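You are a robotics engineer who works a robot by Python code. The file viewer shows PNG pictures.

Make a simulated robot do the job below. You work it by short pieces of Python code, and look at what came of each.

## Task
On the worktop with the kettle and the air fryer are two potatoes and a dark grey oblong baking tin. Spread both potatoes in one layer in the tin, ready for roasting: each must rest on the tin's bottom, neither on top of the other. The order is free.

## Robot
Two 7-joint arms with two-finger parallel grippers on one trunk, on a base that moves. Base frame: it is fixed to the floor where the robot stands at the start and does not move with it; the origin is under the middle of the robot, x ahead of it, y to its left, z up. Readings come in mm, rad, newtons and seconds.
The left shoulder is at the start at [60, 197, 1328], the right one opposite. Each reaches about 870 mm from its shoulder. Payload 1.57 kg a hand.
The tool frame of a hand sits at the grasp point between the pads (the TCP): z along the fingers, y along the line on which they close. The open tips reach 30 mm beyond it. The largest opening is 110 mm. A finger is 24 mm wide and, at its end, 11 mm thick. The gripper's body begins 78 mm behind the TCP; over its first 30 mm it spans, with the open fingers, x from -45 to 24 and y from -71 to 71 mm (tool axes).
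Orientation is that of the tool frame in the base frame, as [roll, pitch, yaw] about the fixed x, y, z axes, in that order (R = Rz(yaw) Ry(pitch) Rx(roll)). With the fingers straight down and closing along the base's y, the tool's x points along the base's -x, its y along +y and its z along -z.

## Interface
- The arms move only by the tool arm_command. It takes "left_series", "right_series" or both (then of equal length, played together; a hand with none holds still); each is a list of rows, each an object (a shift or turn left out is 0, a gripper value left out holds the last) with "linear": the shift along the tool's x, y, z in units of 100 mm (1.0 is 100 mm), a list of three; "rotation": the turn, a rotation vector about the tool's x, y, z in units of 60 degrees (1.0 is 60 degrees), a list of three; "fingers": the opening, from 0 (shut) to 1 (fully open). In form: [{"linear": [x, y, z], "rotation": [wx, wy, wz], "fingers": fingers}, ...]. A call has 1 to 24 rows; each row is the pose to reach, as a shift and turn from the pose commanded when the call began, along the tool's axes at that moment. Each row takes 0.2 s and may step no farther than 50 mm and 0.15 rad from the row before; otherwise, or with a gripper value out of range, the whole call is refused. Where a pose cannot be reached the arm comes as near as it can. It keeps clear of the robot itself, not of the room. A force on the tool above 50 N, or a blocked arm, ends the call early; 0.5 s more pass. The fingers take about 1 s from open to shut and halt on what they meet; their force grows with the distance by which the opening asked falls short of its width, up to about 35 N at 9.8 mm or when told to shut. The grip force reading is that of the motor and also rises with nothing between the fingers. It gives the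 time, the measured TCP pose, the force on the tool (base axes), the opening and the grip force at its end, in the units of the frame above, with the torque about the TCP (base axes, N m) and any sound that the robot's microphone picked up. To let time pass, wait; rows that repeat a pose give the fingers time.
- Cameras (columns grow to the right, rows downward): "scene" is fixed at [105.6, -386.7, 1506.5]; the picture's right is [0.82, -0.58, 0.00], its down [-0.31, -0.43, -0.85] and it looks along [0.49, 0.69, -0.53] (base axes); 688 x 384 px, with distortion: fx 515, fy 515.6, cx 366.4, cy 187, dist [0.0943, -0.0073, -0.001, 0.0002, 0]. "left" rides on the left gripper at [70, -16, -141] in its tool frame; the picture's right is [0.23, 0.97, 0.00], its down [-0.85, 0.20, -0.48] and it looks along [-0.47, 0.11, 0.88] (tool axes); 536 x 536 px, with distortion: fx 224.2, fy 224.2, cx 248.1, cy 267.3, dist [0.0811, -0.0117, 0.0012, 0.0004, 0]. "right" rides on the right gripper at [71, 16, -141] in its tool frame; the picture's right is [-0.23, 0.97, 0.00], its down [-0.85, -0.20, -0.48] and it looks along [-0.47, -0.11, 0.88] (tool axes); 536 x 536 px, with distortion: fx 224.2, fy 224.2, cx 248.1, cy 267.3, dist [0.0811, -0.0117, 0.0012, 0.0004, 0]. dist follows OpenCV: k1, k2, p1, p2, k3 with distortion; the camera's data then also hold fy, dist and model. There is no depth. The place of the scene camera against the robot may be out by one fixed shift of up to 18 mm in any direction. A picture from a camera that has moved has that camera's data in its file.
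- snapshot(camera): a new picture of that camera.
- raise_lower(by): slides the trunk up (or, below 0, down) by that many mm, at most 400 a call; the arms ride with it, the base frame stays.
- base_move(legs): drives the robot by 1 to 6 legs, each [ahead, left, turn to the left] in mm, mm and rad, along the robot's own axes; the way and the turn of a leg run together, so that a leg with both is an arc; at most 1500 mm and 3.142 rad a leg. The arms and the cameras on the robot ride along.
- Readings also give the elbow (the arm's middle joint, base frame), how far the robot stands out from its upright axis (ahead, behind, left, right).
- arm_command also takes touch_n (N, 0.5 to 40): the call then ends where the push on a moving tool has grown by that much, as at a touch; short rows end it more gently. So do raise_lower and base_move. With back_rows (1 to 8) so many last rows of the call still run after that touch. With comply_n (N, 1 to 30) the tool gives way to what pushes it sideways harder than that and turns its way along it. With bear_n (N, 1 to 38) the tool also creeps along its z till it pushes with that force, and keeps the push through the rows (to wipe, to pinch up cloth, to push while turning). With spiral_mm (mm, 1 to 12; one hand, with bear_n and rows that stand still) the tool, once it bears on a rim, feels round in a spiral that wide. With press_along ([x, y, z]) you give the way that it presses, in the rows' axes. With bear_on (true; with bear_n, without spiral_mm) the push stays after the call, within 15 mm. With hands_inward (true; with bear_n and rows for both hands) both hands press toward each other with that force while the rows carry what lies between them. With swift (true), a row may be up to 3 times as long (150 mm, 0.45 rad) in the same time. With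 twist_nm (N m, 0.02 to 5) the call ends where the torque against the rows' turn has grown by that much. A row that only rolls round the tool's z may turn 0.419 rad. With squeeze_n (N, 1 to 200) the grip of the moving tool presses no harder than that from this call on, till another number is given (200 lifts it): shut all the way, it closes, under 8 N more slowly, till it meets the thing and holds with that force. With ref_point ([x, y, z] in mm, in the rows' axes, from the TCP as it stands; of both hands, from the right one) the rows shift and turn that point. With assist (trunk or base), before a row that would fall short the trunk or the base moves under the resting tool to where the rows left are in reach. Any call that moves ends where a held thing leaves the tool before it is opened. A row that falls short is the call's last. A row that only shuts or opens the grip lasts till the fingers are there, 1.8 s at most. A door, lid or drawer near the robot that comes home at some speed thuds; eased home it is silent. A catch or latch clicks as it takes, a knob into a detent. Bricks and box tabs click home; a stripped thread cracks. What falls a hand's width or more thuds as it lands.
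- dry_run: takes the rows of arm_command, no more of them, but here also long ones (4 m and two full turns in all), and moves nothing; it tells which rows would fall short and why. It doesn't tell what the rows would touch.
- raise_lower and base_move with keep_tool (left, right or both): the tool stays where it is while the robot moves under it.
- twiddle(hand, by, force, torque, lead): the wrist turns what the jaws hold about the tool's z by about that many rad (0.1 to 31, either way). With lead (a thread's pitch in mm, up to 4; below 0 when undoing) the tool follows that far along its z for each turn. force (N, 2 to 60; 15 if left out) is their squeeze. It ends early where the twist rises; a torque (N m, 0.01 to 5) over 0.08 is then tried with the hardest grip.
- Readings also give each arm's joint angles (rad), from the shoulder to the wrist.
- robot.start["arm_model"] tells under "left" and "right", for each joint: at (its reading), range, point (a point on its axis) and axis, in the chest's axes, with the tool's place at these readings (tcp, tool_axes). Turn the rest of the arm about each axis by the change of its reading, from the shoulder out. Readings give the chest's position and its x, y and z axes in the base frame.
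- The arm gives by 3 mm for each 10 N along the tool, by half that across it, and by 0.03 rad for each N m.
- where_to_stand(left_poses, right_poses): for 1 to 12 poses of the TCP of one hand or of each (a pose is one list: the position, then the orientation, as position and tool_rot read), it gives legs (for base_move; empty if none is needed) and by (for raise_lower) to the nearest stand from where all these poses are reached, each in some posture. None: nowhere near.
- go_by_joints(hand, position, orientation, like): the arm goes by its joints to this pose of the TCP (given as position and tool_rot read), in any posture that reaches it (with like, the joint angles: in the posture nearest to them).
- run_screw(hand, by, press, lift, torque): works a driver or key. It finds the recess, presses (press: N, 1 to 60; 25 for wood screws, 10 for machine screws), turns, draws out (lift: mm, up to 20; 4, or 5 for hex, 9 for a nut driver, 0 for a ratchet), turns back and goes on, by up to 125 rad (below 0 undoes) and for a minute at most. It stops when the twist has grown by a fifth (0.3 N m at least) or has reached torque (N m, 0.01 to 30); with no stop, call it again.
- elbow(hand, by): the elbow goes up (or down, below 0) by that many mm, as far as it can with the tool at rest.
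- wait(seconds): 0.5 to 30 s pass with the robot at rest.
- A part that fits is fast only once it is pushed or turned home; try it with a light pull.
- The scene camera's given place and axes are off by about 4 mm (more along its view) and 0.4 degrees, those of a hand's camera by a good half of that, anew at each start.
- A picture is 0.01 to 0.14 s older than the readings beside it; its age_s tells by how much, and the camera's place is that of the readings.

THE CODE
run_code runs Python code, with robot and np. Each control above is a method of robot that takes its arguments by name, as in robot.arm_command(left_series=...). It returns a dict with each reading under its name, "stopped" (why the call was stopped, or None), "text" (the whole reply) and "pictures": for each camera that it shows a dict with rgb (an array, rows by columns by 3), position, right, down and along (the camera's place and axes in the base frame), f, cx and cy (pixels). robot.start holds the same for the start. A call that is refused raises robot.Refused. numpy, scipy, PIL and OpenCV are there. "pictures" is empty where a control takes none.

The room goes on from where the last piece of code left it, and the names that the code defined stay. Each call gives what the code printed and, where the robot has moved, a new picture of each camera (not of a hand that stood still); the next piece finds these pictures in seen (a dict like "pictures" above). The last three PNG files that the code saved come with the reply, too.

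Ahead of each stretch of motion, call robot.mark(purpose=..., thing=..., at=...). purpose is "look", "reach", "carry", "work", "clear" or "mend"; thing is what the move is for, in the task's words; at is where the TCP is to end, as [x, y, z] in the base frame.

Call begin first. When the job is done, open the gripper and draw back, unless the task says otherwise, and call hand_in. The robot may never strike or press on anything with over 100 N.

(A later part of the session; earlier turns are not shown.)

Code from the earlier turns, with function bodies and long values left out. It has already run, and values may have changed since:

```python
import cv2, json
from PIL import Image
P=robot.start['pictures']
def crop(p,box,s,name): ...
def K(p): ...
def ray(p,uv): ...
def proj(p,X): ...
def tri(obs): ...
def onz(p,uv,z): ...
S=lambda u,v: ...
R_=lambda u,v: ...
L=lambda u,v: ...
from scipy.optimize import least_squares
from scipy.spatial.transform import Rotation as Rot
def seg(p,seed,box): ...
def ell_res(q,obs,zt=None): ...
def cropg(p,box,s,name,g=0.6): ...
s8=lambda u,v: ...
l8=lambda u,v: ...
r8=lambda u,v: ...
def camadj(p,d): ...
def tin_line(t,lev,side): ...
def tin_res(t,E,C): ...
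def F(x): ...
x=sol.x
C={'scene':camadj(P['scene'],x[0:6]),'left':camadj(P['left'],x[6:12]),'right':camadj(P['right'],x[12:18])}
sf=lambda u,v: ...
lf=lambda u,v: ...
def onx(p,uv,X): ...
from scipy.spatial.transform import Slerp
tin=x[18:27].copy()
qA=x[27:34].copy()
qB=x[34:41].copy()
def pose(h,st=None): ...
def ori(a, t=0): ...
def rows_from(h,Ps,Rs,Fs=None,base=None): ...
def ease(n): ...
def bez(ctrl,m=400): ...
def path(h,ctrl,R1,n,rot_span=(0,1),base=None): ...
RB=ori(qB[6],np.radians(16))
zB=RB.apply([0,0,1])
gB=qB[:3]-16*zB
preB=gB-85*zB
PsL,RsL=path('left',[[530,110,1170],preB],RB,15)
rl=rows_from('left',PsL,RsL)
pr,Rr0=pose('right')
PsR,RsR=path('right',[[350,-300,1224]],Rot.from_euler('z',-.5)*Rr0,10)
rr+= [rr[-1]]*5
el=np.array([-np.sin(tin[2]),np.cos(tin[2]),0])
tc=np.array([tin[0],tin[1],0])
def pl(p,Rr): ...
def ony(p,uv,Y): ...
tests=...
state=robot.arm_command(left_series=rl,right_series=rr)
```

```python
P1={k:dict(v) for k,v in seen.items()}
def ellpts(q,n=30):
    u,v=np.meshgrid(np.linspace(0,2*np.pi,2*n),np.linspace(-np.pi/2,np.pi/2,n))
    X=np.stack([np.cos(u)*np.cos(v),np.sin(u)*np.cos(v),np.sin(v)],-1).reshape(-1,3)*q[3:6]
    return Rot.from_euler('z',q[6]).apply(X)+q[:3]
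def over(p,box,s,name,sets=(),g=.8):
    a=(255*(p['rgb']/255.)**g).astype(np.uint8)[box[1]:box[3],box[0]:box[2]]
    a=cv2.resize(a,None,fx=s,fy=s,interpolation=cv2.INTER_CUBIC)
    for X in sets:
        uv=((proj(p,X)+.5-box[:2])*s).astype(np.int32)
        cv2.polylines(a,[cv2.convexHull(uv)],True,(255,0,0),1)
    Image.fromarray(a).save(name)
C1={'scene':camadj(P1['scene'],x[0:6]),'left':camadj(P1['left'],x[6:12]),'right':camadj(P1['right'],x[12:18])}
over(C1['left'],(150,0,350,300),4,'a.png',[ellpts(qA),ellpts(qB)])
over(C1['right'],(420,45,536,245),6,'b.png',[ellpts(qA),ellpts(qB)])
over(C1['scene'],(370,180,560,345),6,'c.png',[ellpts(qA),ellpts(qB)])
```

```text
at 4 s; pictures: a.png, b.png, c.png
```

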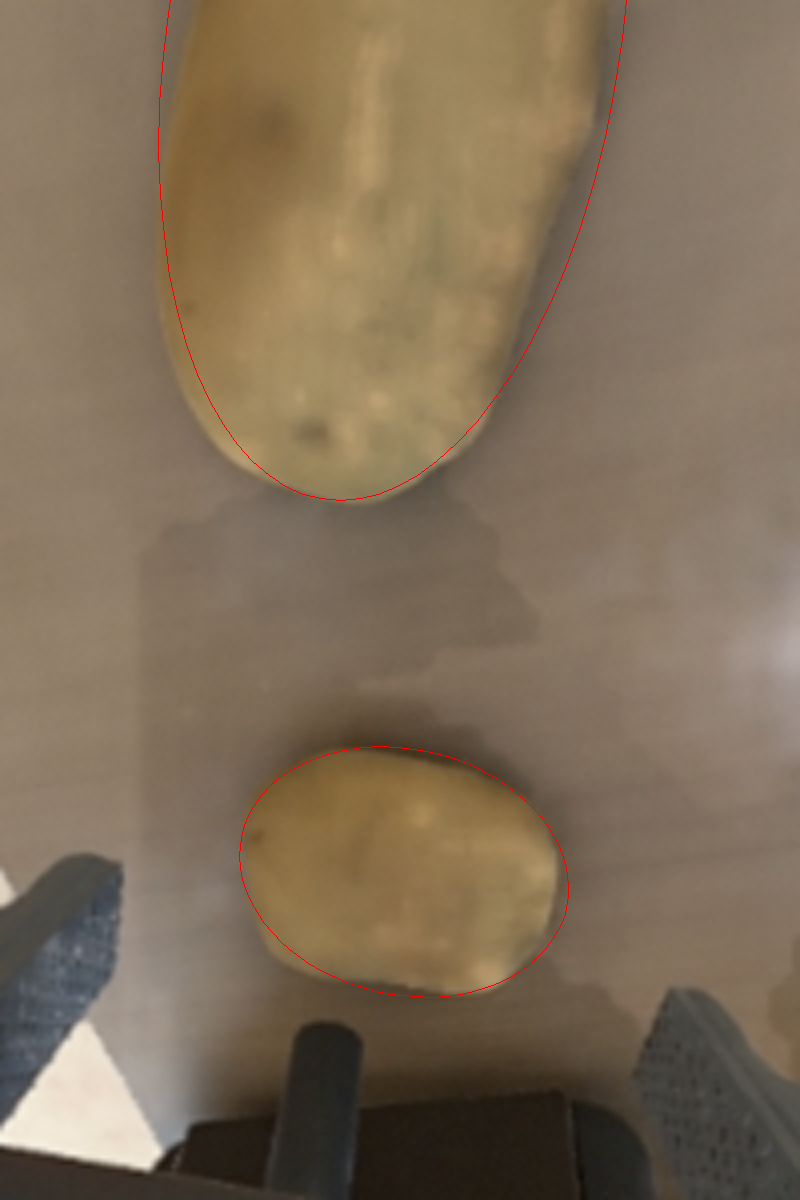

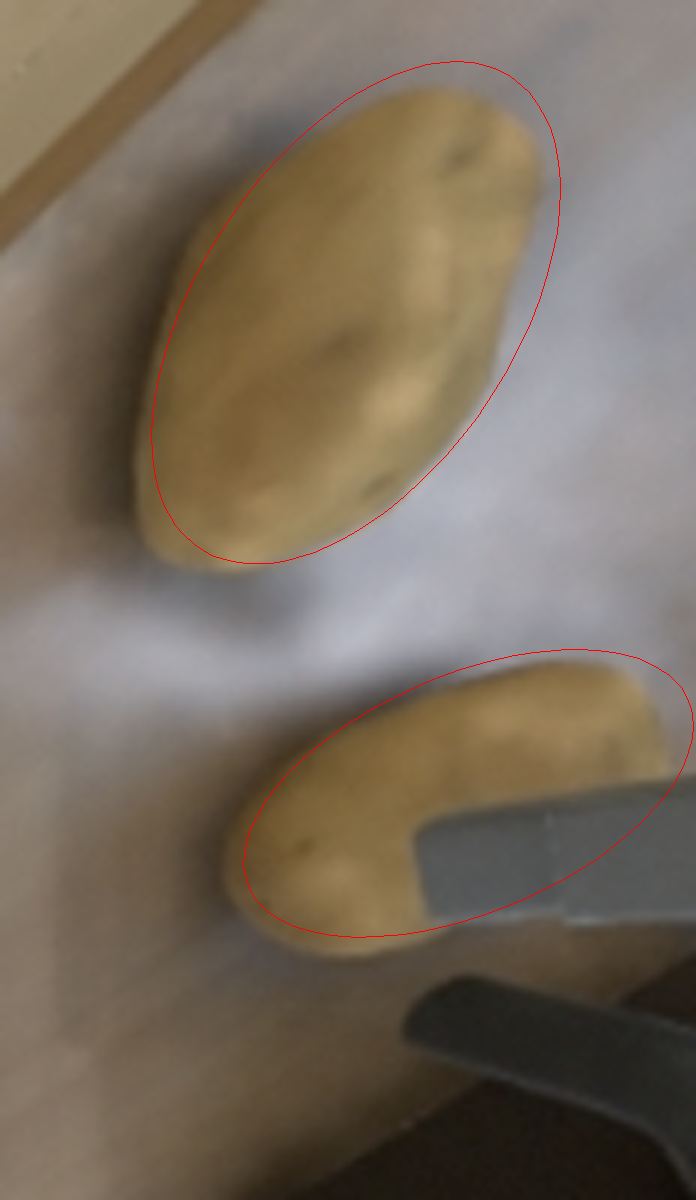

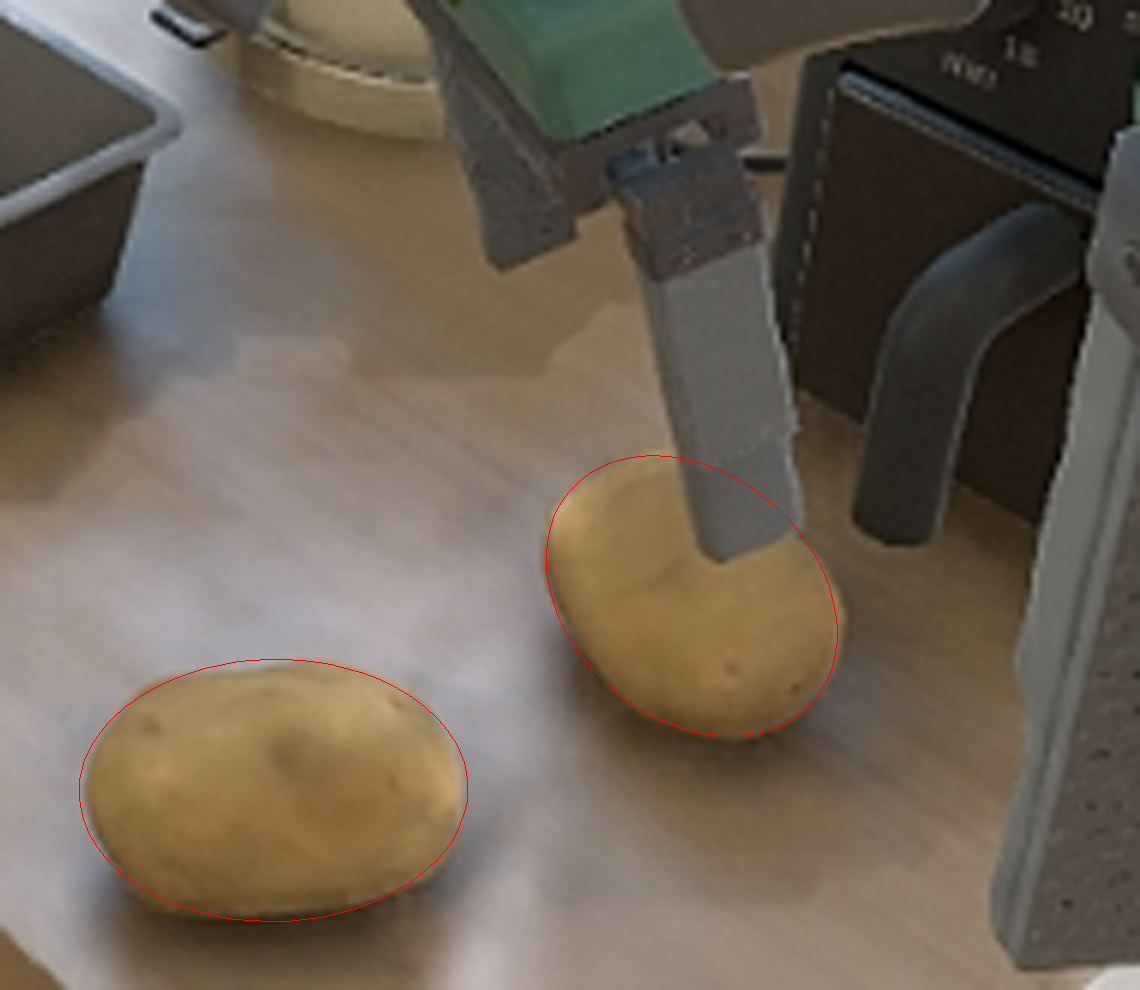

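```python
la=lambda u,v:(150+u/4-.5,v/4-.5); rb=lambda u,v:(420+u/6-.5,45+v/6-.5)
outA1={'left':[la(*a) for a in [(195,10),(175,130),(161,250),(168,350),(215,445),(280,488),(355,504),(420,480),(478,438),(510,350),(545,230),(592,120),(602,10)]],
'right':[rb(*a) for a in [(136,480),(150,360),(190,240),(270,165),(350,112),(440,87),(510,108),(543,165),(520,270),(490,385),(420,478),(320,545),(220,573),(155,550)]]}
outB1={'left':[la(*a) for a in [(241,850),(255,800),(295,765),(345,747),(410,755),(470,770),(525,803),(556,855),(552,920),(525,968),(485,994),(420,990),(350,981),(285,967),(255,920)]],
'right':[rb(*a) for a in [(225,860),(255,785),(340,725),(450,684),(560,661),(630,672),(662,735),(420,940),(340,956),(260,927)]]}
def F2(x):
    C={k:camadj(P[k],x[6*i:6*i+6]) for i,k in enumerate(('scene','left','right'))}
    D={k:camadj(P1[k],x[41+6*i:47+6*i]) for i,k in enumerate(('left','right'))}
    w=np.array([2.2]*3+[.25]*3)
    return np.r_[F(x[:41]),ell_res(x[27:34],[(D[k],outA1[k]) for k in D])*.5,ell_res(x[34:41],[(D[k],outB1[k]) for k in D])*.5,x[41:47]/w,x[47:53]/w]
sol=least_squares(F2,np.r_[x[:41],np.zeros(12)]);x2=sol.x
print(x2[:18].reshape(3,6),x2[41:].reshape(2,6));print('tin',x2[18:27],x2[20]);print('A',x2[27:34]);print('B',x2[34:41])
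D={k:camadj(P1[k],x2[41+6*i:47+6*i]) for i,k in enumerate(('left','right'))};D['scene']=camadj(P1['scene'],x2[:6])
sc=lambda u,v:(370+u/6-.5,180+v/6-.5)
hb=tri([(D['left'],la(328,1036)),(D['right'],rb(438,1010)),(D['scene'],sc(897,527))]);print(hb)
for z in (960,1000,1030,1050):print(RB.inv().apply(np.r_[hb[0][:2],z]-gB))
```

```text
[[ 1.4   0.12 -4.89  0.07  0.43 -0.1 ]
 [ 0.4   0.13  1.16 -0.12  0.04 -0.  ]
 [ 0.01 -0.61 -1.76 -0.14 -0.05  0.01]] [[-0.64  0.09  1.38  0.    0.02 -0.05]
 [ 0.16  0.38 -0.49 -0.01 -0.01  0.08]]
tin [538.84 332.1    0.08 982.8  915.96 111.48 228.94  85.84 203.44] 0.08376119742547208
A [482.16  24.03 938.71  47.84  33.95  28.16  -0.53]
B [616.6   13.9  939.23  45.84  35.18  27.11   1.23]
(array([661.7, -12.1, 956.4]), [2.8, 1.4, 1.5])
[-56.56  -9.73  14.98]
[-67.59  -9.73 -23.47]
[-75.86  -9.73 -52.31]
[-81.37  -9.73 -71.54]
at 4 s; pictures: none, as the robot has not moved
```

```python
tin=x2[18:27].copy();qA=x2[27:34].copy();qB=x2[34:41].copy()
gB=qB[:3]-17*zB
robot.mark(purpose='reach',thing='potato (the one by the air fryer)',at=gB.tolist())
Ps,Rs=path('left',[gB],RB,6)
state=robot.arm_command(left_series=rows_from('left',list(Ps)+[Ps[-1]],Rs+[Rs[-1]],[1]*6+[0]),squeeze_n=20)
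print(state['text'])
```

```text
left max step 20.0 0.001
clock: 7.4
left_position: [614.0, 14.0, 954.2]
left_tool_rot: [-3.141, 0.278, 2.795]
left_ft_force: [0.2, 0.0, 1.7]
left_torque: [-0.01, 0.03, 0.04]
left_grip_width: 90.5
left_grip_force: 20.2
left_joint angles: [-0.274, 1.166, 0.066, 1.335, -0.127, 0.363, 0.056]
left_elbow: [350.3, 110.6, 1419.7]
right_position: [348.3, -302.3, 1226.2]
right_tool_rot: [3.137, 0.0, 2.641]
right_ft_force: [-0.5, -0.3, 0.3]
right_torque: [0.01, 0.02, 0.01]
right_grip_width: 109.8
right_grip_force: 0.1
right_joint angles: [0.328, 0.012, -0.024, 2.238, 0.007, 0.89, 0.145]
right_elbow: [94.0, -212.4, 1639.4]
left joints allow a turn about the tool's z of: [3.665, -1.745]
trunk travel left (down, up): [-823.0, 167.0]
robot x, y, heading: [1.5, 0.4, 0.001]
stands out: [649.0, 289.0, 279.0, 371.0]
chest position: [2.3, -0.6, 1327.2]
chest axes: [[1.0, 0.0, -0.002], [0.0, 1.0, 0.0009], [0.002, -0.0009, 1.0]]
at 7 s; pictures: scene, left
```

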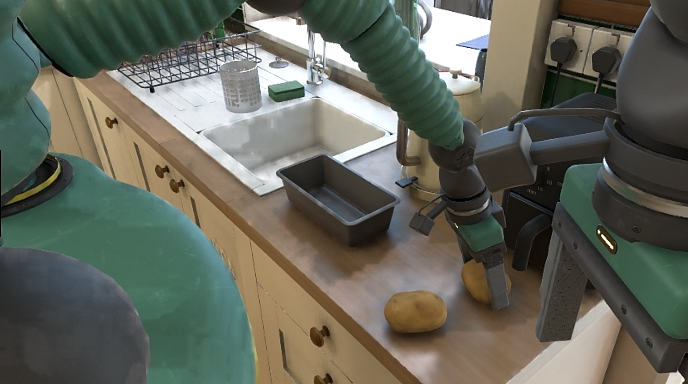

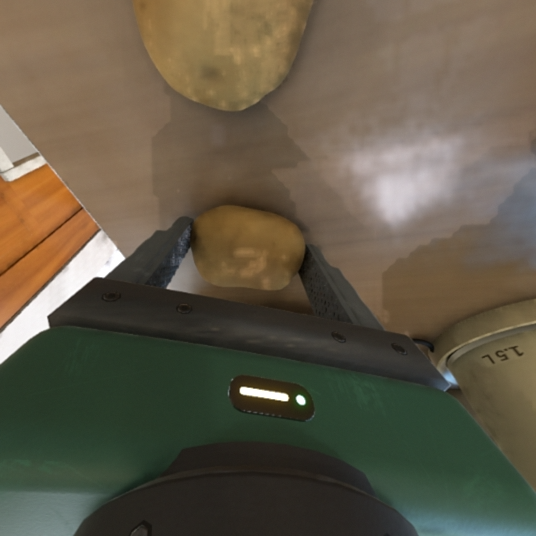

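```python
P2={k:dict(v) for k,v in seen.items()}
pg,Rg=pose('left');offB=Rg.inv().apply(qB[:3]-pg);offB[1]=0;print(offB)
ew=np.array([np.cos(tin[2]),np.sin(tin[2]),0]);el=np.array([-np.sin(tin[2]),np.cos(tin[2]),0]);tc=np.array([tin[0],tin[1],0])
RB2=ori(tin[2]+np.pi/2,np.radians(16))
plB=tc+42*el-RB2.apply(offB);plB[2]=pg[2]+2
robot.mark(purpose='carry',thing='potato into the baking tin',at=plB.tolist())
Ps,Rs=path('left',[[590,22,1085],[plB[0],plB[1]-10,1100],[plB[0],plB[1],1045]],RB2,16,rot_span=(.15,.9))
state=robot.arm_command(left_series=rows_from('left',Ps,Rs))
print(state['text'])
```

```text
[ 1.73  0.   15.08]
left max step 39.1 0.049
clock: 11.5
left_position: [530.2, 374.6, 1043.6]
left_tool_rot: [-3.139, 0.279, -3.059]
left_ft_force: [-0.7, 0.4, -1.8]
left_torque: [0.02, 0.0, -0.02]
left_grip_width: 90.5
left_grip_force: 20.2
left_joint angles: [0.524, 0.782, 0.15, 1.813, -0.028, 0.288, -0.323]
left_elbow: [274.4, 313.9, 1524.0]
right_position: [347.1, -300.1, 1226.4]
right_tool_rot: [3.139, 0.002, 2.641]
right_ft_force: [-0.7, 0.2, -0.4]
right_torque: [-0.02, 0.02, -0.02]
right_grip_width: 109.8
right_grip_force: 0.1
right_joint angles: [0.328, 0.014, -0.024, 2.238, 0.005, 0.89, 0.145]
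right_elbow: [94.0, -212.4, 1639.4]
left joints allow a turn about the tool's z of: [3.665, -4.189]
trunk travel left (down, up): [-823.0, 167.0]
robot x, y, heading: [1.5, 0.4, 0.001]
stands out: [554.0, 290.0, 437.0, 369.0]
chest position: [1.6, 0.1, 1327.0]
chest axes: [[1.0, 0.0, -0.0022], [0.0, 1.0, -0.0007], [0.0022, 0.0007, 1.0]]
at 12 s; pictures: scene, left
```

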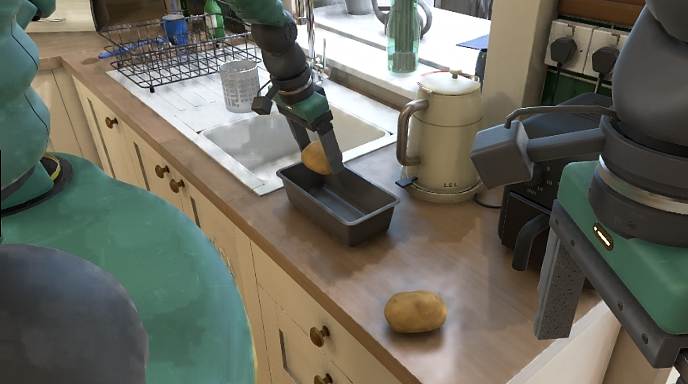

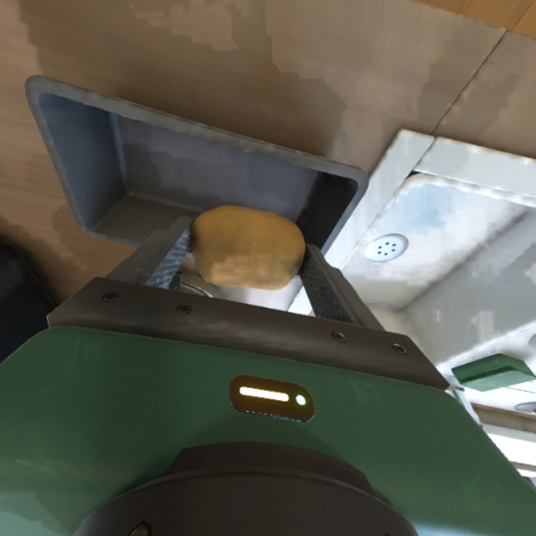

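```python
P3={k:dict(v) for k,v in seen.items()}
def tinpts(t):
    cx,cy,a,zt,zb,Wt,Lt,Wb,Lb=t
    ew=np.array([np.cos(a),np.sin(a),0]);el=np.array([-np.sin(a),np.cos(a),0]);o=[]
    for z,W,Ln in((zt,Wt,Lt),(zb,Wb,Lb)):
        u=np.linspace(-1,1,20)
        o.append(np.array([[cx,cy,z]+ew*W/2*i+el*Ln/2*j for i in u for j in u]))
    return o
over(P3['left'],(10,60,390,310),3,'a.png',tinpts(tin),g=.6)
over(camadj(P3['scene'],x2[:6]),(260,100,410,255),6,'b.png',tinpts(tin),g=.6)
```

```text
at 12 s; pictures: a.png, b.png
```

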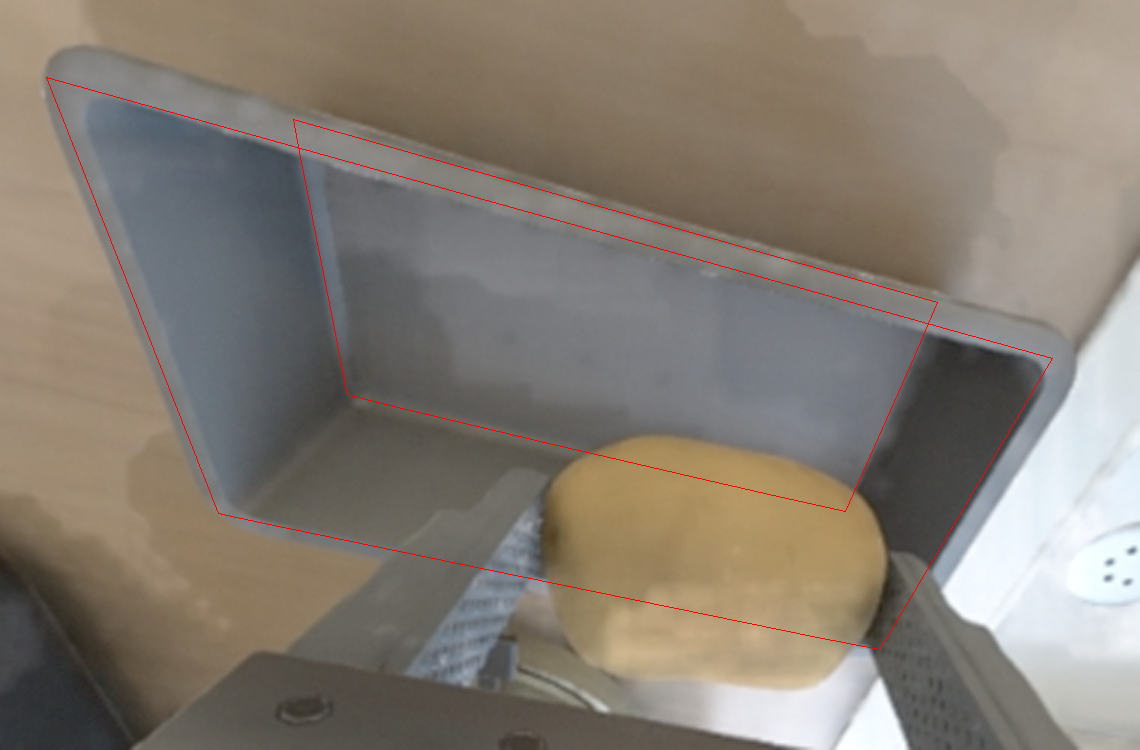

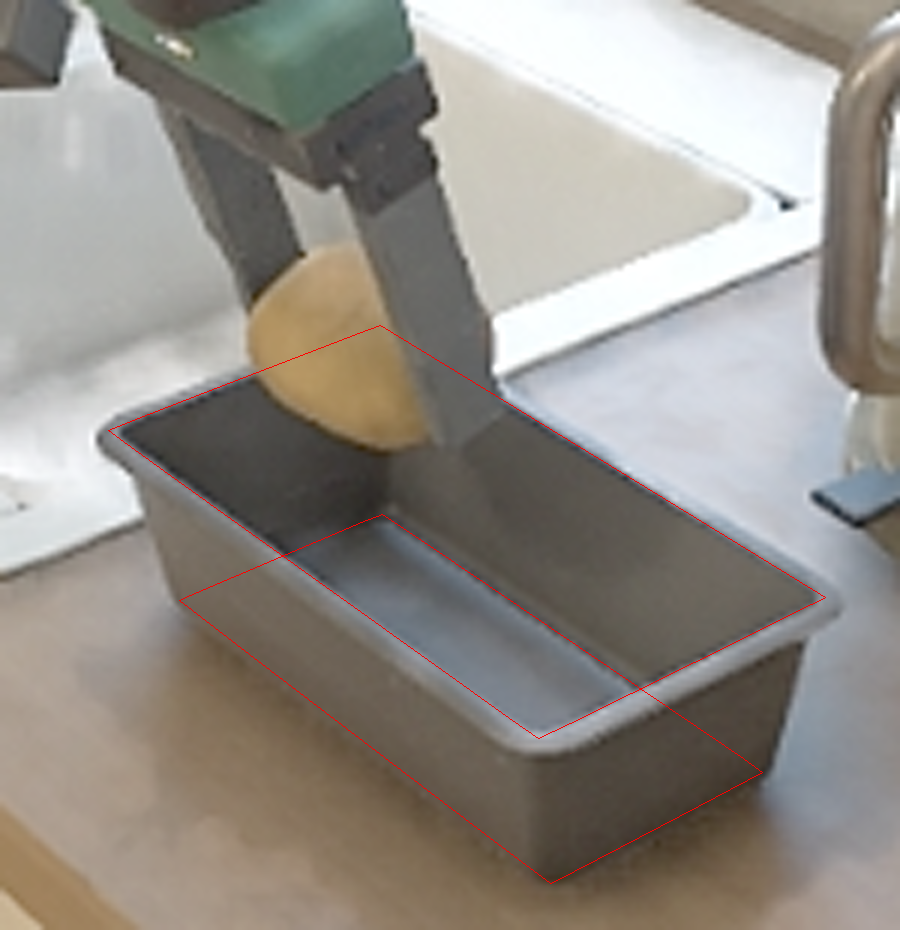

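```python
l3=lambda u,v:(10+u/3-.5,60+v/3-.5)
E3=[('l3','top','n',[l3(150,109),l3(300,156),l3(930,335),l3(990,350)]),('l3','top','r',[l3(93,160),l3(160,335),l3(220,480)]),('l3','top','l',[l3(1028,405),l3(945,545)]),('l3','top','f',[l3(270,519),l3(380,545)]),
('l3','bot','r',[l3(325,180),l3(345,330)]),('l3','bot','f',[l3(400,403),l3(540,440)]),('l3','bot','l',[l3(922,350),l3(868,470)])]
def F3(x):
    w=np.array([2.2]*3+[.25]*3)
    return np.r_[F2(x[:53]),tin_res(x[18:27],E3,{'l3':camadj(P3['left'],x[53:59])})*1.5,x[53:59]/w*2]
sol=least_squares(F3,np.r_[x2,np.zeros(6)]);x3=sol.x
print(x3[:18].reshape(3,6),x3[41:].reshape(3,6));print('tin',x3[18:27],x3[20]);print('A',x3[27:34]);print('B',x3[34:41]);print(sol.fun[-23:])
# where is the held potato in the tool frame
p3,R3=pose('left')
outH=[l3(*a) for a in [(543,530),(555,480),(600,447),(665,435),(730,443),(790,458),(850,492),(885,545),(880,600),(850,655),(800,688),(720,683),(620,678),(575,645)]]
s=least_squares(lambda c:np.r_[ell_res(np.r_[c,46.5,35.2,27.5,tin[2]+np.pi/2],[(P3['left'],outH)])],p3+R3.apply(offB));print(s.x,R3.inv().apply(s.x-p3))
```

```text
[[ 0.38 -1.22 -3.91  0.06  0.53 -0.2 ]
 [ 0.96  1.11  0.84 -0.03  0.07 -0.06]
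 [ 0.2  -0.29 -2.31 -0.15  0.   -0.08]] [[-0.36  0.39  0.55  0.02  0.03 -0.06]
 [ 0.02 -0.18 -0.78 -0.08  0.02  0.04]
 [-0.21 -0.24  0.48 -0.09 -0.04  0.05]]
tin [540.32 333.84   0.08 980.26 912.63 111.73 230.52  86.05 204.21] 0.08028351474797712
A [482.83  24.2  935.85  48.04  34.14  28.39  -0.53]
B [618.13  13.93 936.13  46.19  35.43  27.22   1.23]
[ 0.11 -0.09 -0.41 -0.47 -1.34 -1.36  0.78 -0.94 -0.19  0.82 -0.59  2.67 -0.53  1.1  -0.48  0.29  0.47 -0.19 -0.22  0.44 -0.73 -0.32  0.42]
[ 535.77  372.92 1025.55] [-0.23 -2.09 18.84]
at 12 s; pictures: none, as the robot has not moved
```

```python
tin=x3[18:27].copy();qA=x3[27:34].copy()
ew=np.array([np.cos(tin[2]),np.sin(tin[2]),0]);el=np.array([-np.sin(tin[2]),np.cos(tin[2]),0]);tc=np.array([tin[0],tin[1],0])
plB=tc+42.5*el-RB2.apply([0,0,18.5]);plB[2]=955.5
robot.mark(purpose='carry',thing='potato into the baking tin',at=plB.tolist())
zs=[1035,1017,997,980,968,961,957.5,955.5]
p0,_=pose('left')
Ps=[np.r_[(p0+(plB-p0)*min(1,(i+1)/2))[:2],z] for i,z in enumerate(zs)]
state=robot.arm_command(left_series=rows_from('left',Ps,[RB2]*len(Ps)))
print(plB);print(state['text'])
```

```text
[531.83 375.77 955.5 ]
clock: 13.4
left_position: [530.9, 375.4, 959.9]
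left_tool_rot: [-3.141, 0.283, -3.057]
left_ft_force: [-1.4, 0.7, 2.5]
left_torque: [0.05, 0.01, -0.01]
left_grip_width: 90.5
left_grip_force: 20.4
left_joint angles: [0.508, 1.014, 0.127, 1.724, -0.042, 0.143, -0.33]
left_elbow: [310.4, 331.1, 1460.9]
right_position: [346.5, -299.8, 1227.0]
right_tool_rot: [3.139, 0.002, 2.641]
right_ft_force: [-0.2, 0.2, 0.3]
right_torque: [-0.01, 0.0, -0.01]
right_grip_width: 109.8
right_grip_force: 0.1
right_joint angles: [0.328, 0.014, -0.024, 2.238, 0.005, 0.888, 0.145]
right_elbow: [94.0, -212.4, 1639.4]
left joints allow a turn about the tool's z of: [3.665, -4.363]
trunk travel left (down, up): [-823.0, 167.0]
robot x, y, heading: [1.5, 0.4, 0.001]
stands out: [555.0, 289.0, 438.0, 369.0]
chest position: [2.6, -0.1, 1327.2]
chest axes: [[1.0, 0.0, -0.0013], [0.0, 1.0, -0.0002], [0.0013, 0.0002, 1.0]]
at 13 s; pictures: scene, left
```

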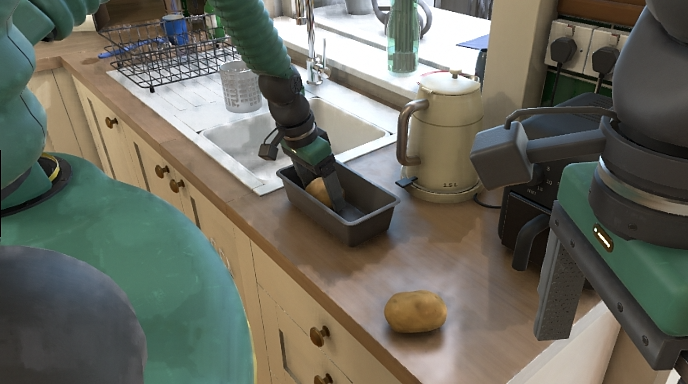

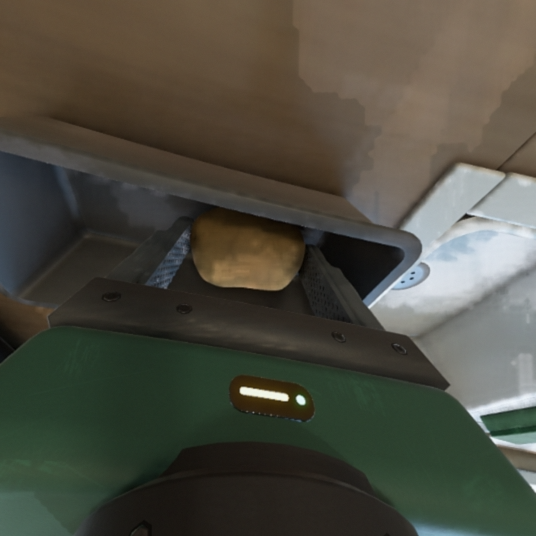

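```python
P4={k:dict(v) for k,v in seen.items()}
p0,R0=pose('left')
up=np.r_[p0[0]-4,p0[1]-1,1035]
robot.mark(purpose='clear',thing='potato in the baking tin',at=up.tolist())
base=(np.r_[p0[:2],957.],R0)
Ps=[np.r_[p0[:2],z] for z in (957,957,965,985)]+[np.r_[p0[0]-1,p0[1],1012],up]
state=robot.arm_command(left_series=rows_from('left',Ps,[R0]*6,[98/110]*4+[104/110,1],base=base))
print({k:state[k] for k in('stopped','left_position','left_ft_force','left_grip_width')})
P5=state['pictures']
assert state['stopped'] is None
RA=ori(qA[6]+np.pi/2);gA=qA[:3]+[0,0,20];preA=gA+[0,0,70]
robot.mark(purpose='reach',thing='second potato',at=gA.tolist())
Ps,Rs=path('left',[[515,290,1070],[preA[0],preA[1]+15,1075],preA],RA,13,rot_span=(0,.85))
state=robot.arm_command(left_series=rows_from('left',Ps,Rs,np.linspace(1,.88,13)))
print(state['text'])
if 'left' in P5: Image.fromarray(P5['left']['rgb']).save('a.png')
```

```text
{'stopped': None, 'left_position': [529.4, 374.6, 1036.6], 'left_ft_force': [-0.3, -0.6, -0.8], 'left_grip_width': 110.0}
left max step 39.4 0.084
clock: 19.6
left_position: [482.4, 25.4, 1023.8]
left_tool_rot: [-3.14, -0.002, 2.61]
left_ft_force: [0.4, 0.0, 0.4]
left_torque: [0.03, 0.05, -0.01]
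left_grip_width: 96.0
left_grip_force: 0.0
left_joint angles: [-0.284, 0.846, 0.133, 1.723, -0.18, 0.585, -0.009]
left_elbow: [303.5, 120.7, 1508.1]
right_position: [348.2, -301.6, 1226.3]
right_tool_rot: [3.137, 0.0, 2.641]
right_ft_force: [-0.2, 0.1, -0.6]
right_torque: [0.02, 0.0, 0.01]
right_grip_width: 109.8
right_grip_force: 0.0
right_joint angles: [0.328, 0.014, -0.024, 2.238, 0.007, 0.89, 0.145]
right_elbow: [94.0, -212.4, 1639.4]
left joints allow a turn about the tool's z of: [3.665, -1.222]
trunk travel left (down, up): [-823.0, 167.0]
robot x, y, heading: [1.5, 0.4, 0.001]
stands out: [539.0, 290.0, 279.0, 371.0]
chest position: [1.8, -1.1, 1327.4]
chest axes: [[1.0, 0.0, -0.002], [0.0, 1.0, 0.0009], [0.002, -0.0009, 1.0]]
at 20 s; pictures: scene, left
```

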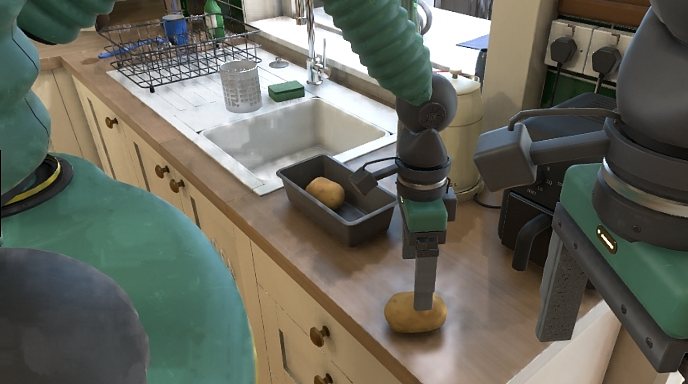

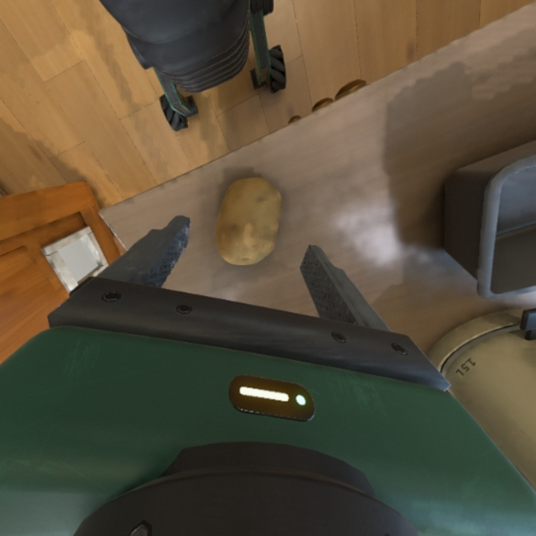

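```python
P6={k:dict(v) for k,v in seen.items()}
qB2=np.r_[(tc+42.5*el)[:2],941,46,35,27.2,tin[2]+np.pi/2]
over(P6['left'],(170,150,330,300),6,'a.png',[ellpts(qA)])
over(camadj(P6['scene'],x3[:6]),(270,145,410,255),8,'b.png',tinpts(tin)+[ellpts(qB2)],g=.6)
over(P6['left'],(420,130,536,320),5,'c.png',tinpts(tin),g=.6)
```

```text
at 20 s; pictures: a.png, b.png, c.png
```

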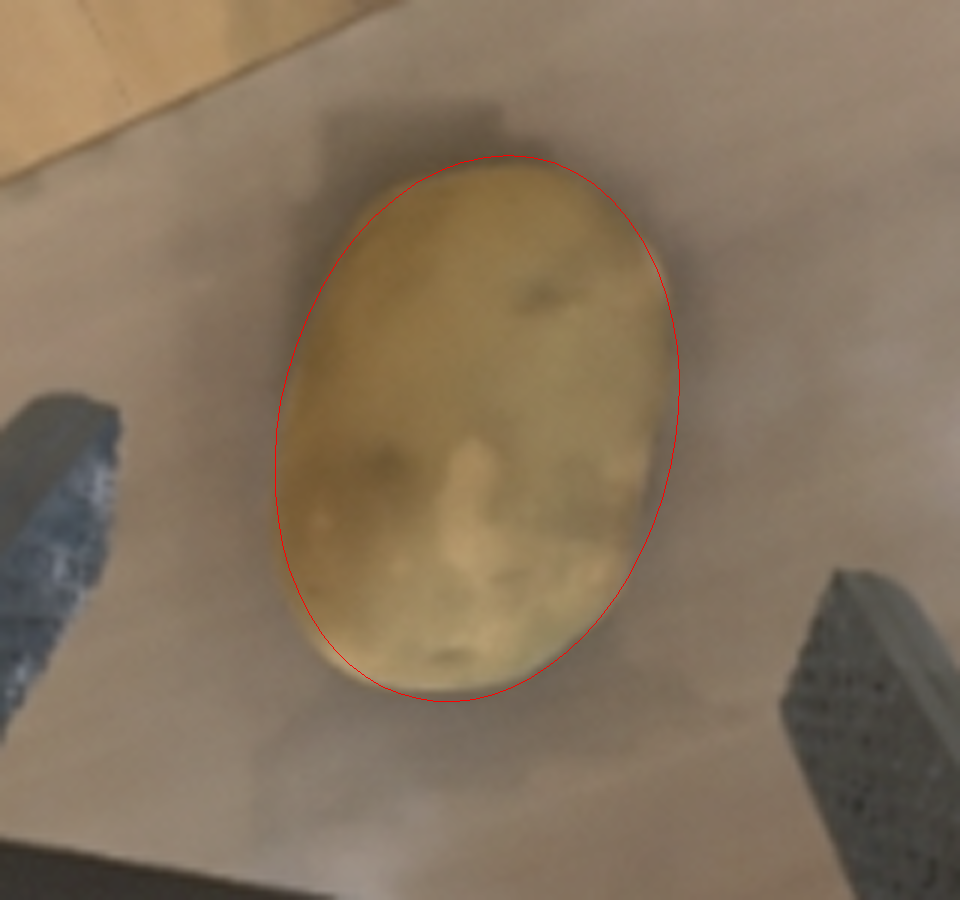

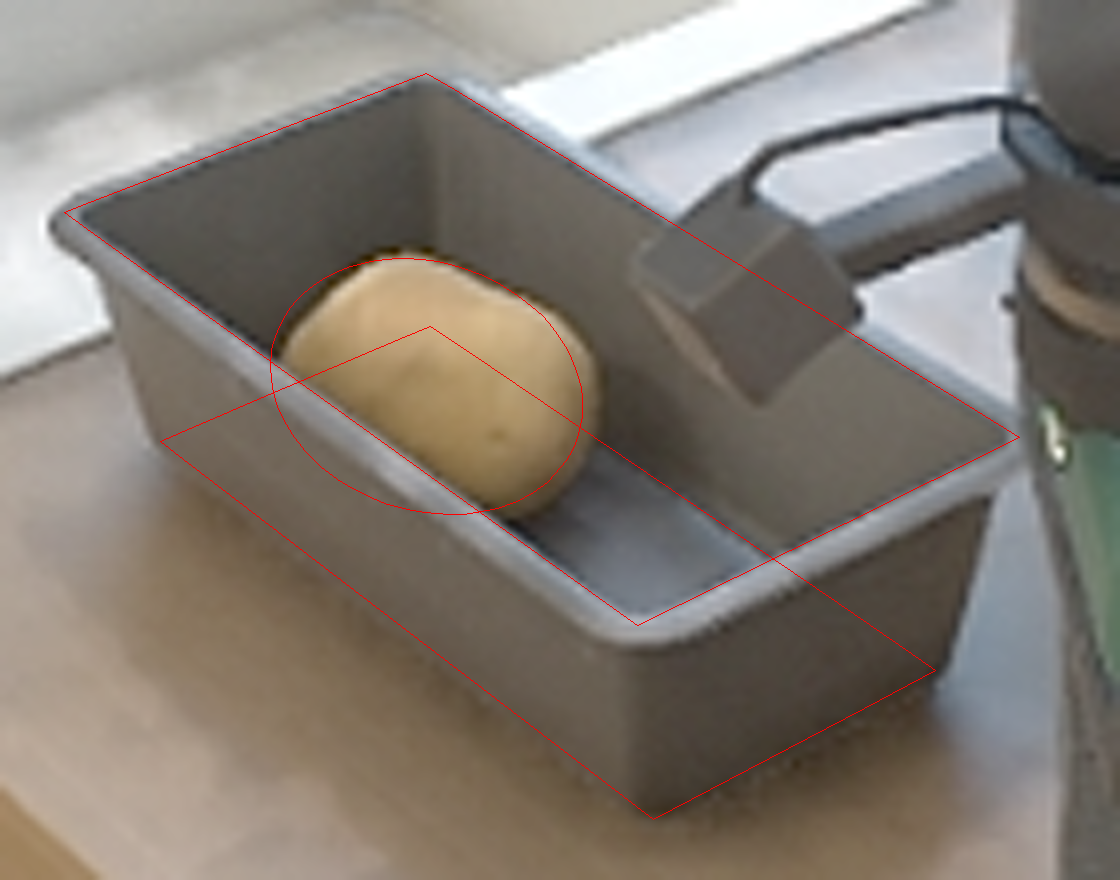

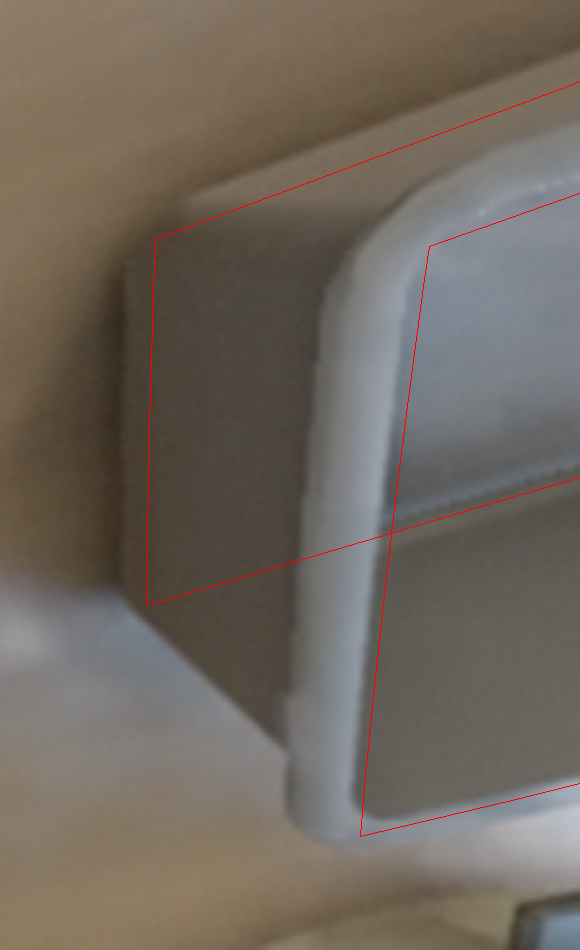

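```python
gA=np.array([482.3,23.3,955.5])
robot.mark(purpose='reach',thing='second potato',at=gA.tolist())
Ps,Rs=path('left',[gA],RA,5)
state=robot.arm_command(left_series=rows_from('left',list(Ps)+[Ps[-1]],Rs+[Rs[-1]],[.88,.86,.84,.82,.8,0]),squeeze_n=20)
print(state['text'])
```

```text
left max step 18.5 0.001
clock: 22.6
left_position: [480.8, 22.0, 955.8]
left_tool_rot: [3.134, 0.0, 2.609]
left_ft_force: [1.2, 0.8, 1.3]
left_torque: [0.04, -0.01, 0.03]
left_grip_width: 64.2
left_grip_force: 20.5
left_joint angles: [-0.323, 1.019, 0.096, 1.66, -0.197, 0.469, 0.017]
left_elbow: [327.0, 104.3, 1458.0]
right_position: [348.0, -301.5, 1226.4]
right_tool_rot: [3.137, 0.0, 2.641]
right_ft_force: [-0.5, -0.1, 0.2]
right_torque: [0.01, -0.01, 0.02]
right_grip_width: 109.8
right_grip_force: 0.0
right_joint angles: [0.328, 0.014, -0.024, 2.238, 0.005, 0.89, 0.145]
right_elbow: [94.0, -212.4, 1639.4]
left joints allow a turn about the tool's z of: [3.665, -1.222]
trunk travel left (down, up): [-823.0, 167.0]
robot x, y, heading: [1.5, 0.4, 0.001]
stands out: [536.0, 290.0, 281.0, 371.0]
chest position: [1.7, -1.0, 1327.4]
chest axes: [[1.0, 0.0, -0.0018], [0.0, 1.0, 0.0008], [0.0018, -0.0008, 1.0]]
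at 23 s; pictures: scene, left
```

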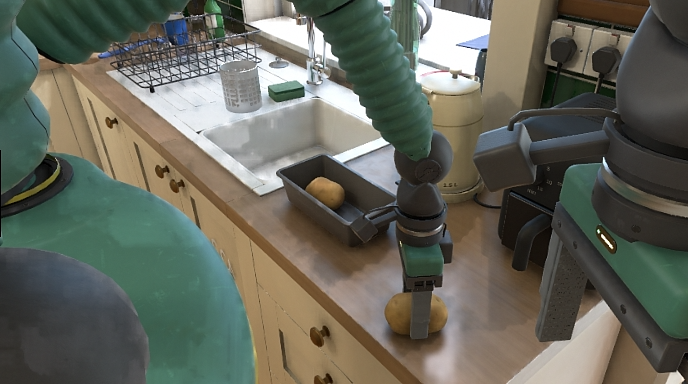

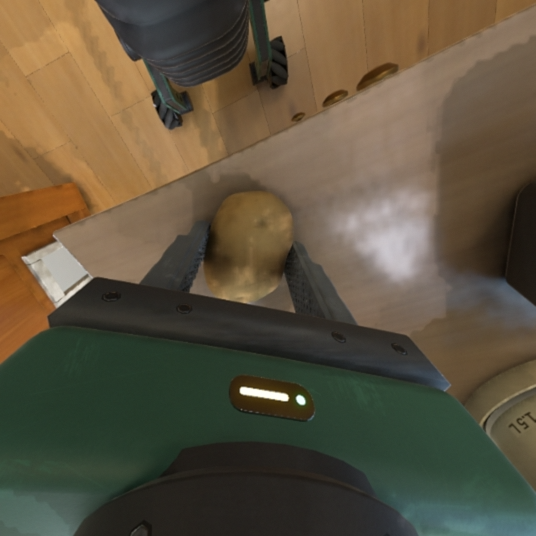

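```python
RA2=ori(tin[2]+np.radians(43))
plA=tc-56*el+[0,0,959]
robot.mark(purpose='carry',thing='second potato into the baking tin',at=plA.tolist())
Ps,Rs=path('left',[[483,28,1080],[plA[0],plA[1]-8,1095],[plA[0],plA[1],1045]],RA2,14,rot_span=(.15,.9))
state=robot.arm_command(left_series=rows_from('left',Ps,Rs))
print(plA);print(state['text'])
P7={k:robot.snapshot(camera=k)['pictures'][k] for k in('left','scene')}
p7,R7=pose('left')
qH=np.r_[p7+[0,0,-19],qA[3:6],tin[2]+np.radians(43)-np.pi/2]
over(P7['left'],(120,90,440,340),4,'a.png',tinpts(tin)+[ellpts(qB2),ellpts(qH)],g=.6)
over(camadj(P7['scene'],x3[:6]),(260,100,420,255),6,'b.png',tinpts(tin)+[ellpts(qH)],g=.6)
```

```text
left max step 34.9 0.027
[544.81 278.02 959.  ]
clock: 26.4
left_position: [545.8, 279.6, 1042.5]
left_tool_rot: [-3.137, 0.002, 2.406]
left_ft_force: [0.2, -0.3, -1.5]
left_torque: [0.0, -0.01, -0.02]
left_grip_width: 64.2
left_grip_force: 21.0
left_joint angles: [0.309, 0.887, 0.195, 1.555, -0.223, 0.724, -0.75]
left_elbow: [313.4, 269.6, 1496.6]
right_position: [347.9, -300.4, 1227.3]
right_tool_rot: [3.139, 0.002, 2.641]
right_ft_force: [-0.2, 0.3, -0.1]
right_torque: [-0.01, -0.01, 0.03]
right_grip_width: 109.8
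right_grip_force: 0.0
right_joint angles: [0.328, 0.012, -0.024, 2.238, 0.005, 0.89, 0.145]
right_elbow: [94.0, -212.4, 1639.4]
left joints allow a turn about the tool's z of: [2.793, -4.538]
trunk travel left (down, up): [-823.0, 167.0]
robot x, y, heading: [1.5, 0.4, 0.001]
stands out: [601.0, 289.0, 338.0, 369.0]
chest position: [3.7, 0.6, 1326.9]
chest axes: [[1.0, 0.0, -0.0024], [0.0, 1.0, -0.0003], [0.0024, 0.0003, 1.0]]
at 26 s; pictures: scene, left, a.png, b.png
```

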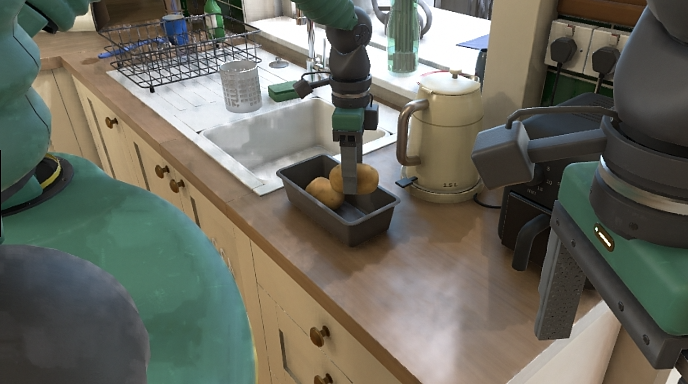

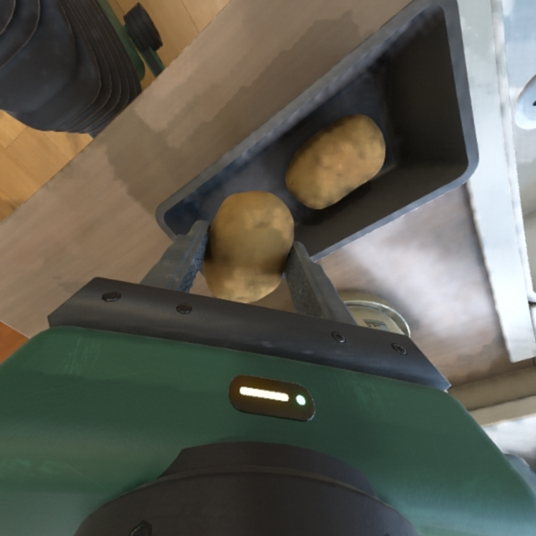

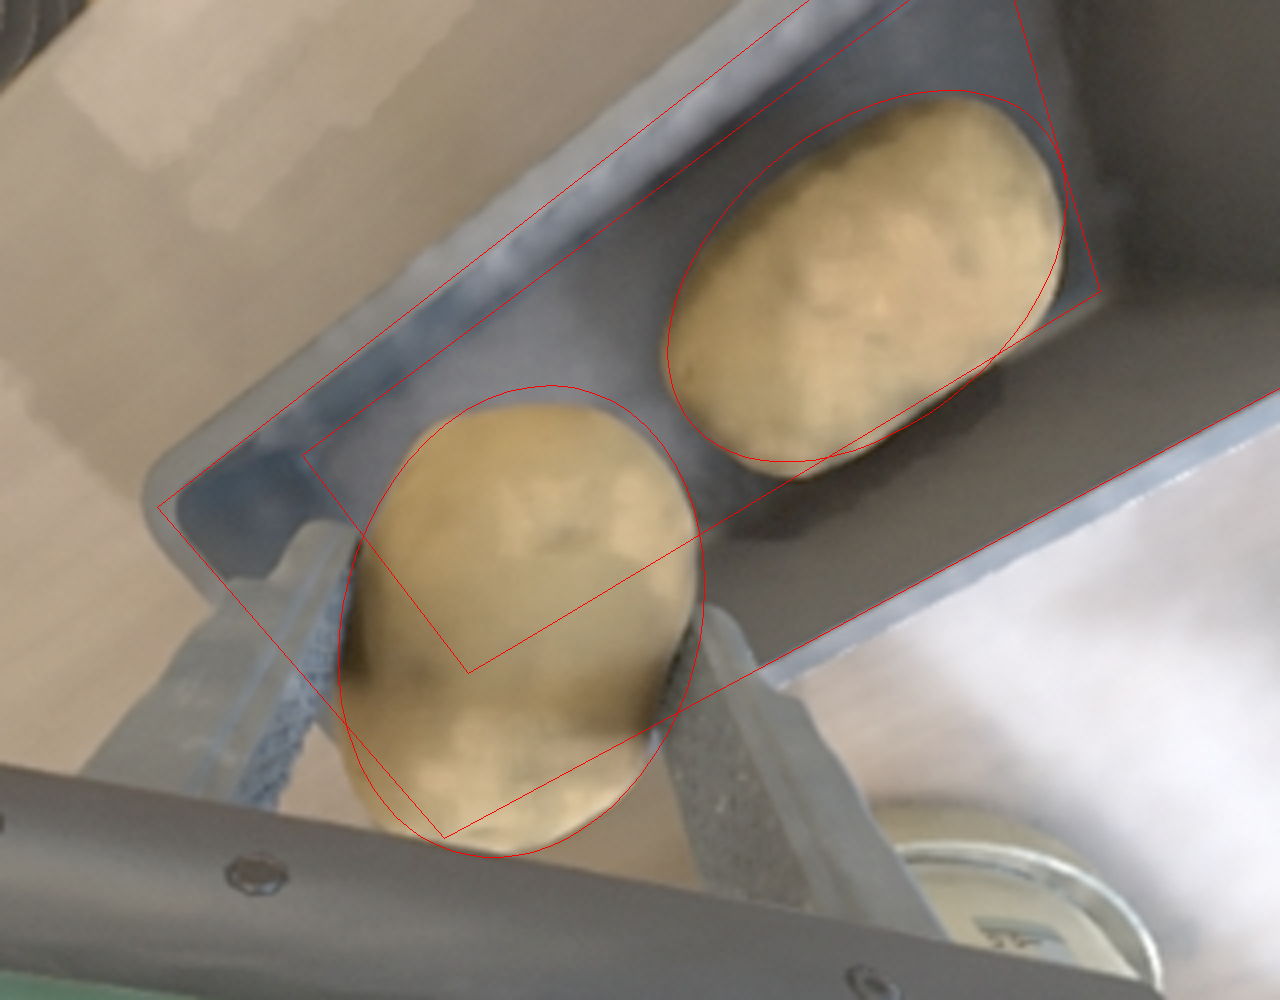

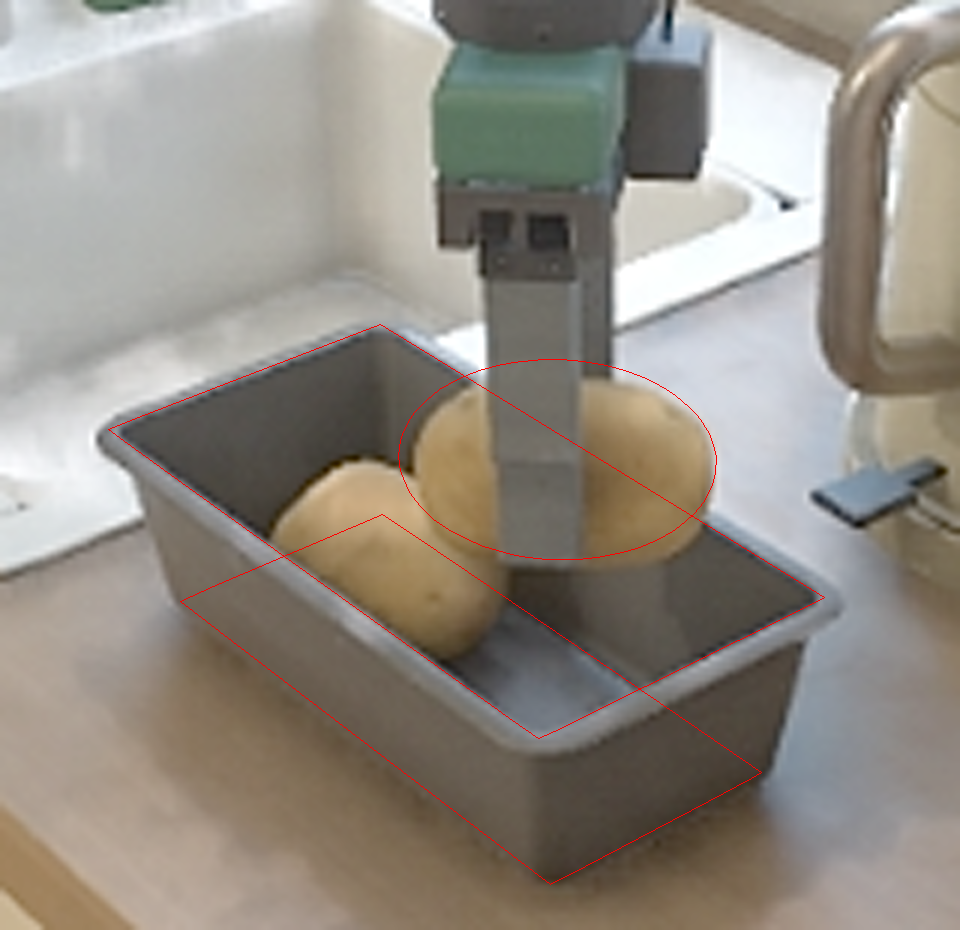

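```python
plA=tc-56*el+.5*ew+[0,0,959]
robot.mark(purpose='carry',thing='second potato into the baking tin',at=plA.tolist())
zs=[1034,1017,999,984,973,966,961.5,959]
Ps=[np.r_[plA[:2],z] for z in zs]
p0,R0=pose('left')
base=((p0+np.array([544.8,278.0,1043]))/2,R0)
state=robot.arm_command(left_series=rows_from('left',Ps,[RA2]*len(Ps),base=base))
print(state['text'])
```

```text
clock: 28.3
left_position: [545.3, 279.0, 960.3]
left_tool_rot: [-3.14, -0.001, 2.398]
left_ft_force: [-0.3, 0.2, -1.7]
left_torque: [0.01, 0.01, -0.03]
left_grip_width: 64.2
left_grip_force: 20.8
left_joint angles: [0.276, 1.084, 0.159, 1.484, -0.253, 0.593, -0.733]
left_elbow: [340.8, 269.4, 1444.4]
right_position: [347.9, -300.5, 1227.3]
right_tool_rot: [3.139, 0.002, 2.641]
right_ft_force: [0.0, 0.2, -0.7]
right_torque: [0.01, 0.0, -0.01]
right_grip_width: 109.8
right_grip_force: 0.0
right_joint angles: [0.328, 0.012, -0.024, 2.238, 0.007, 0.89, 0.145]
right_elbow: [94.0, -212.4, 1639.4]
left joints allow a turn about the tool's z of: [2.793, -4.538]
trunk travel left (down, up): [-823.0, 167.0]
robot x, y, heading: [1.5, 0.4, 0.001]
stands out: [602.0, 289.0, 336.0, 369.0]
chest position: [3.7, 0.5, 1326.9]
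chest axes: [[1.0, 0.0, -0.0024], [0.0, 1.0, -0.0002], [0.0024, 0.0002, 1.0]]
at 28 s; pictures: scene, left
```

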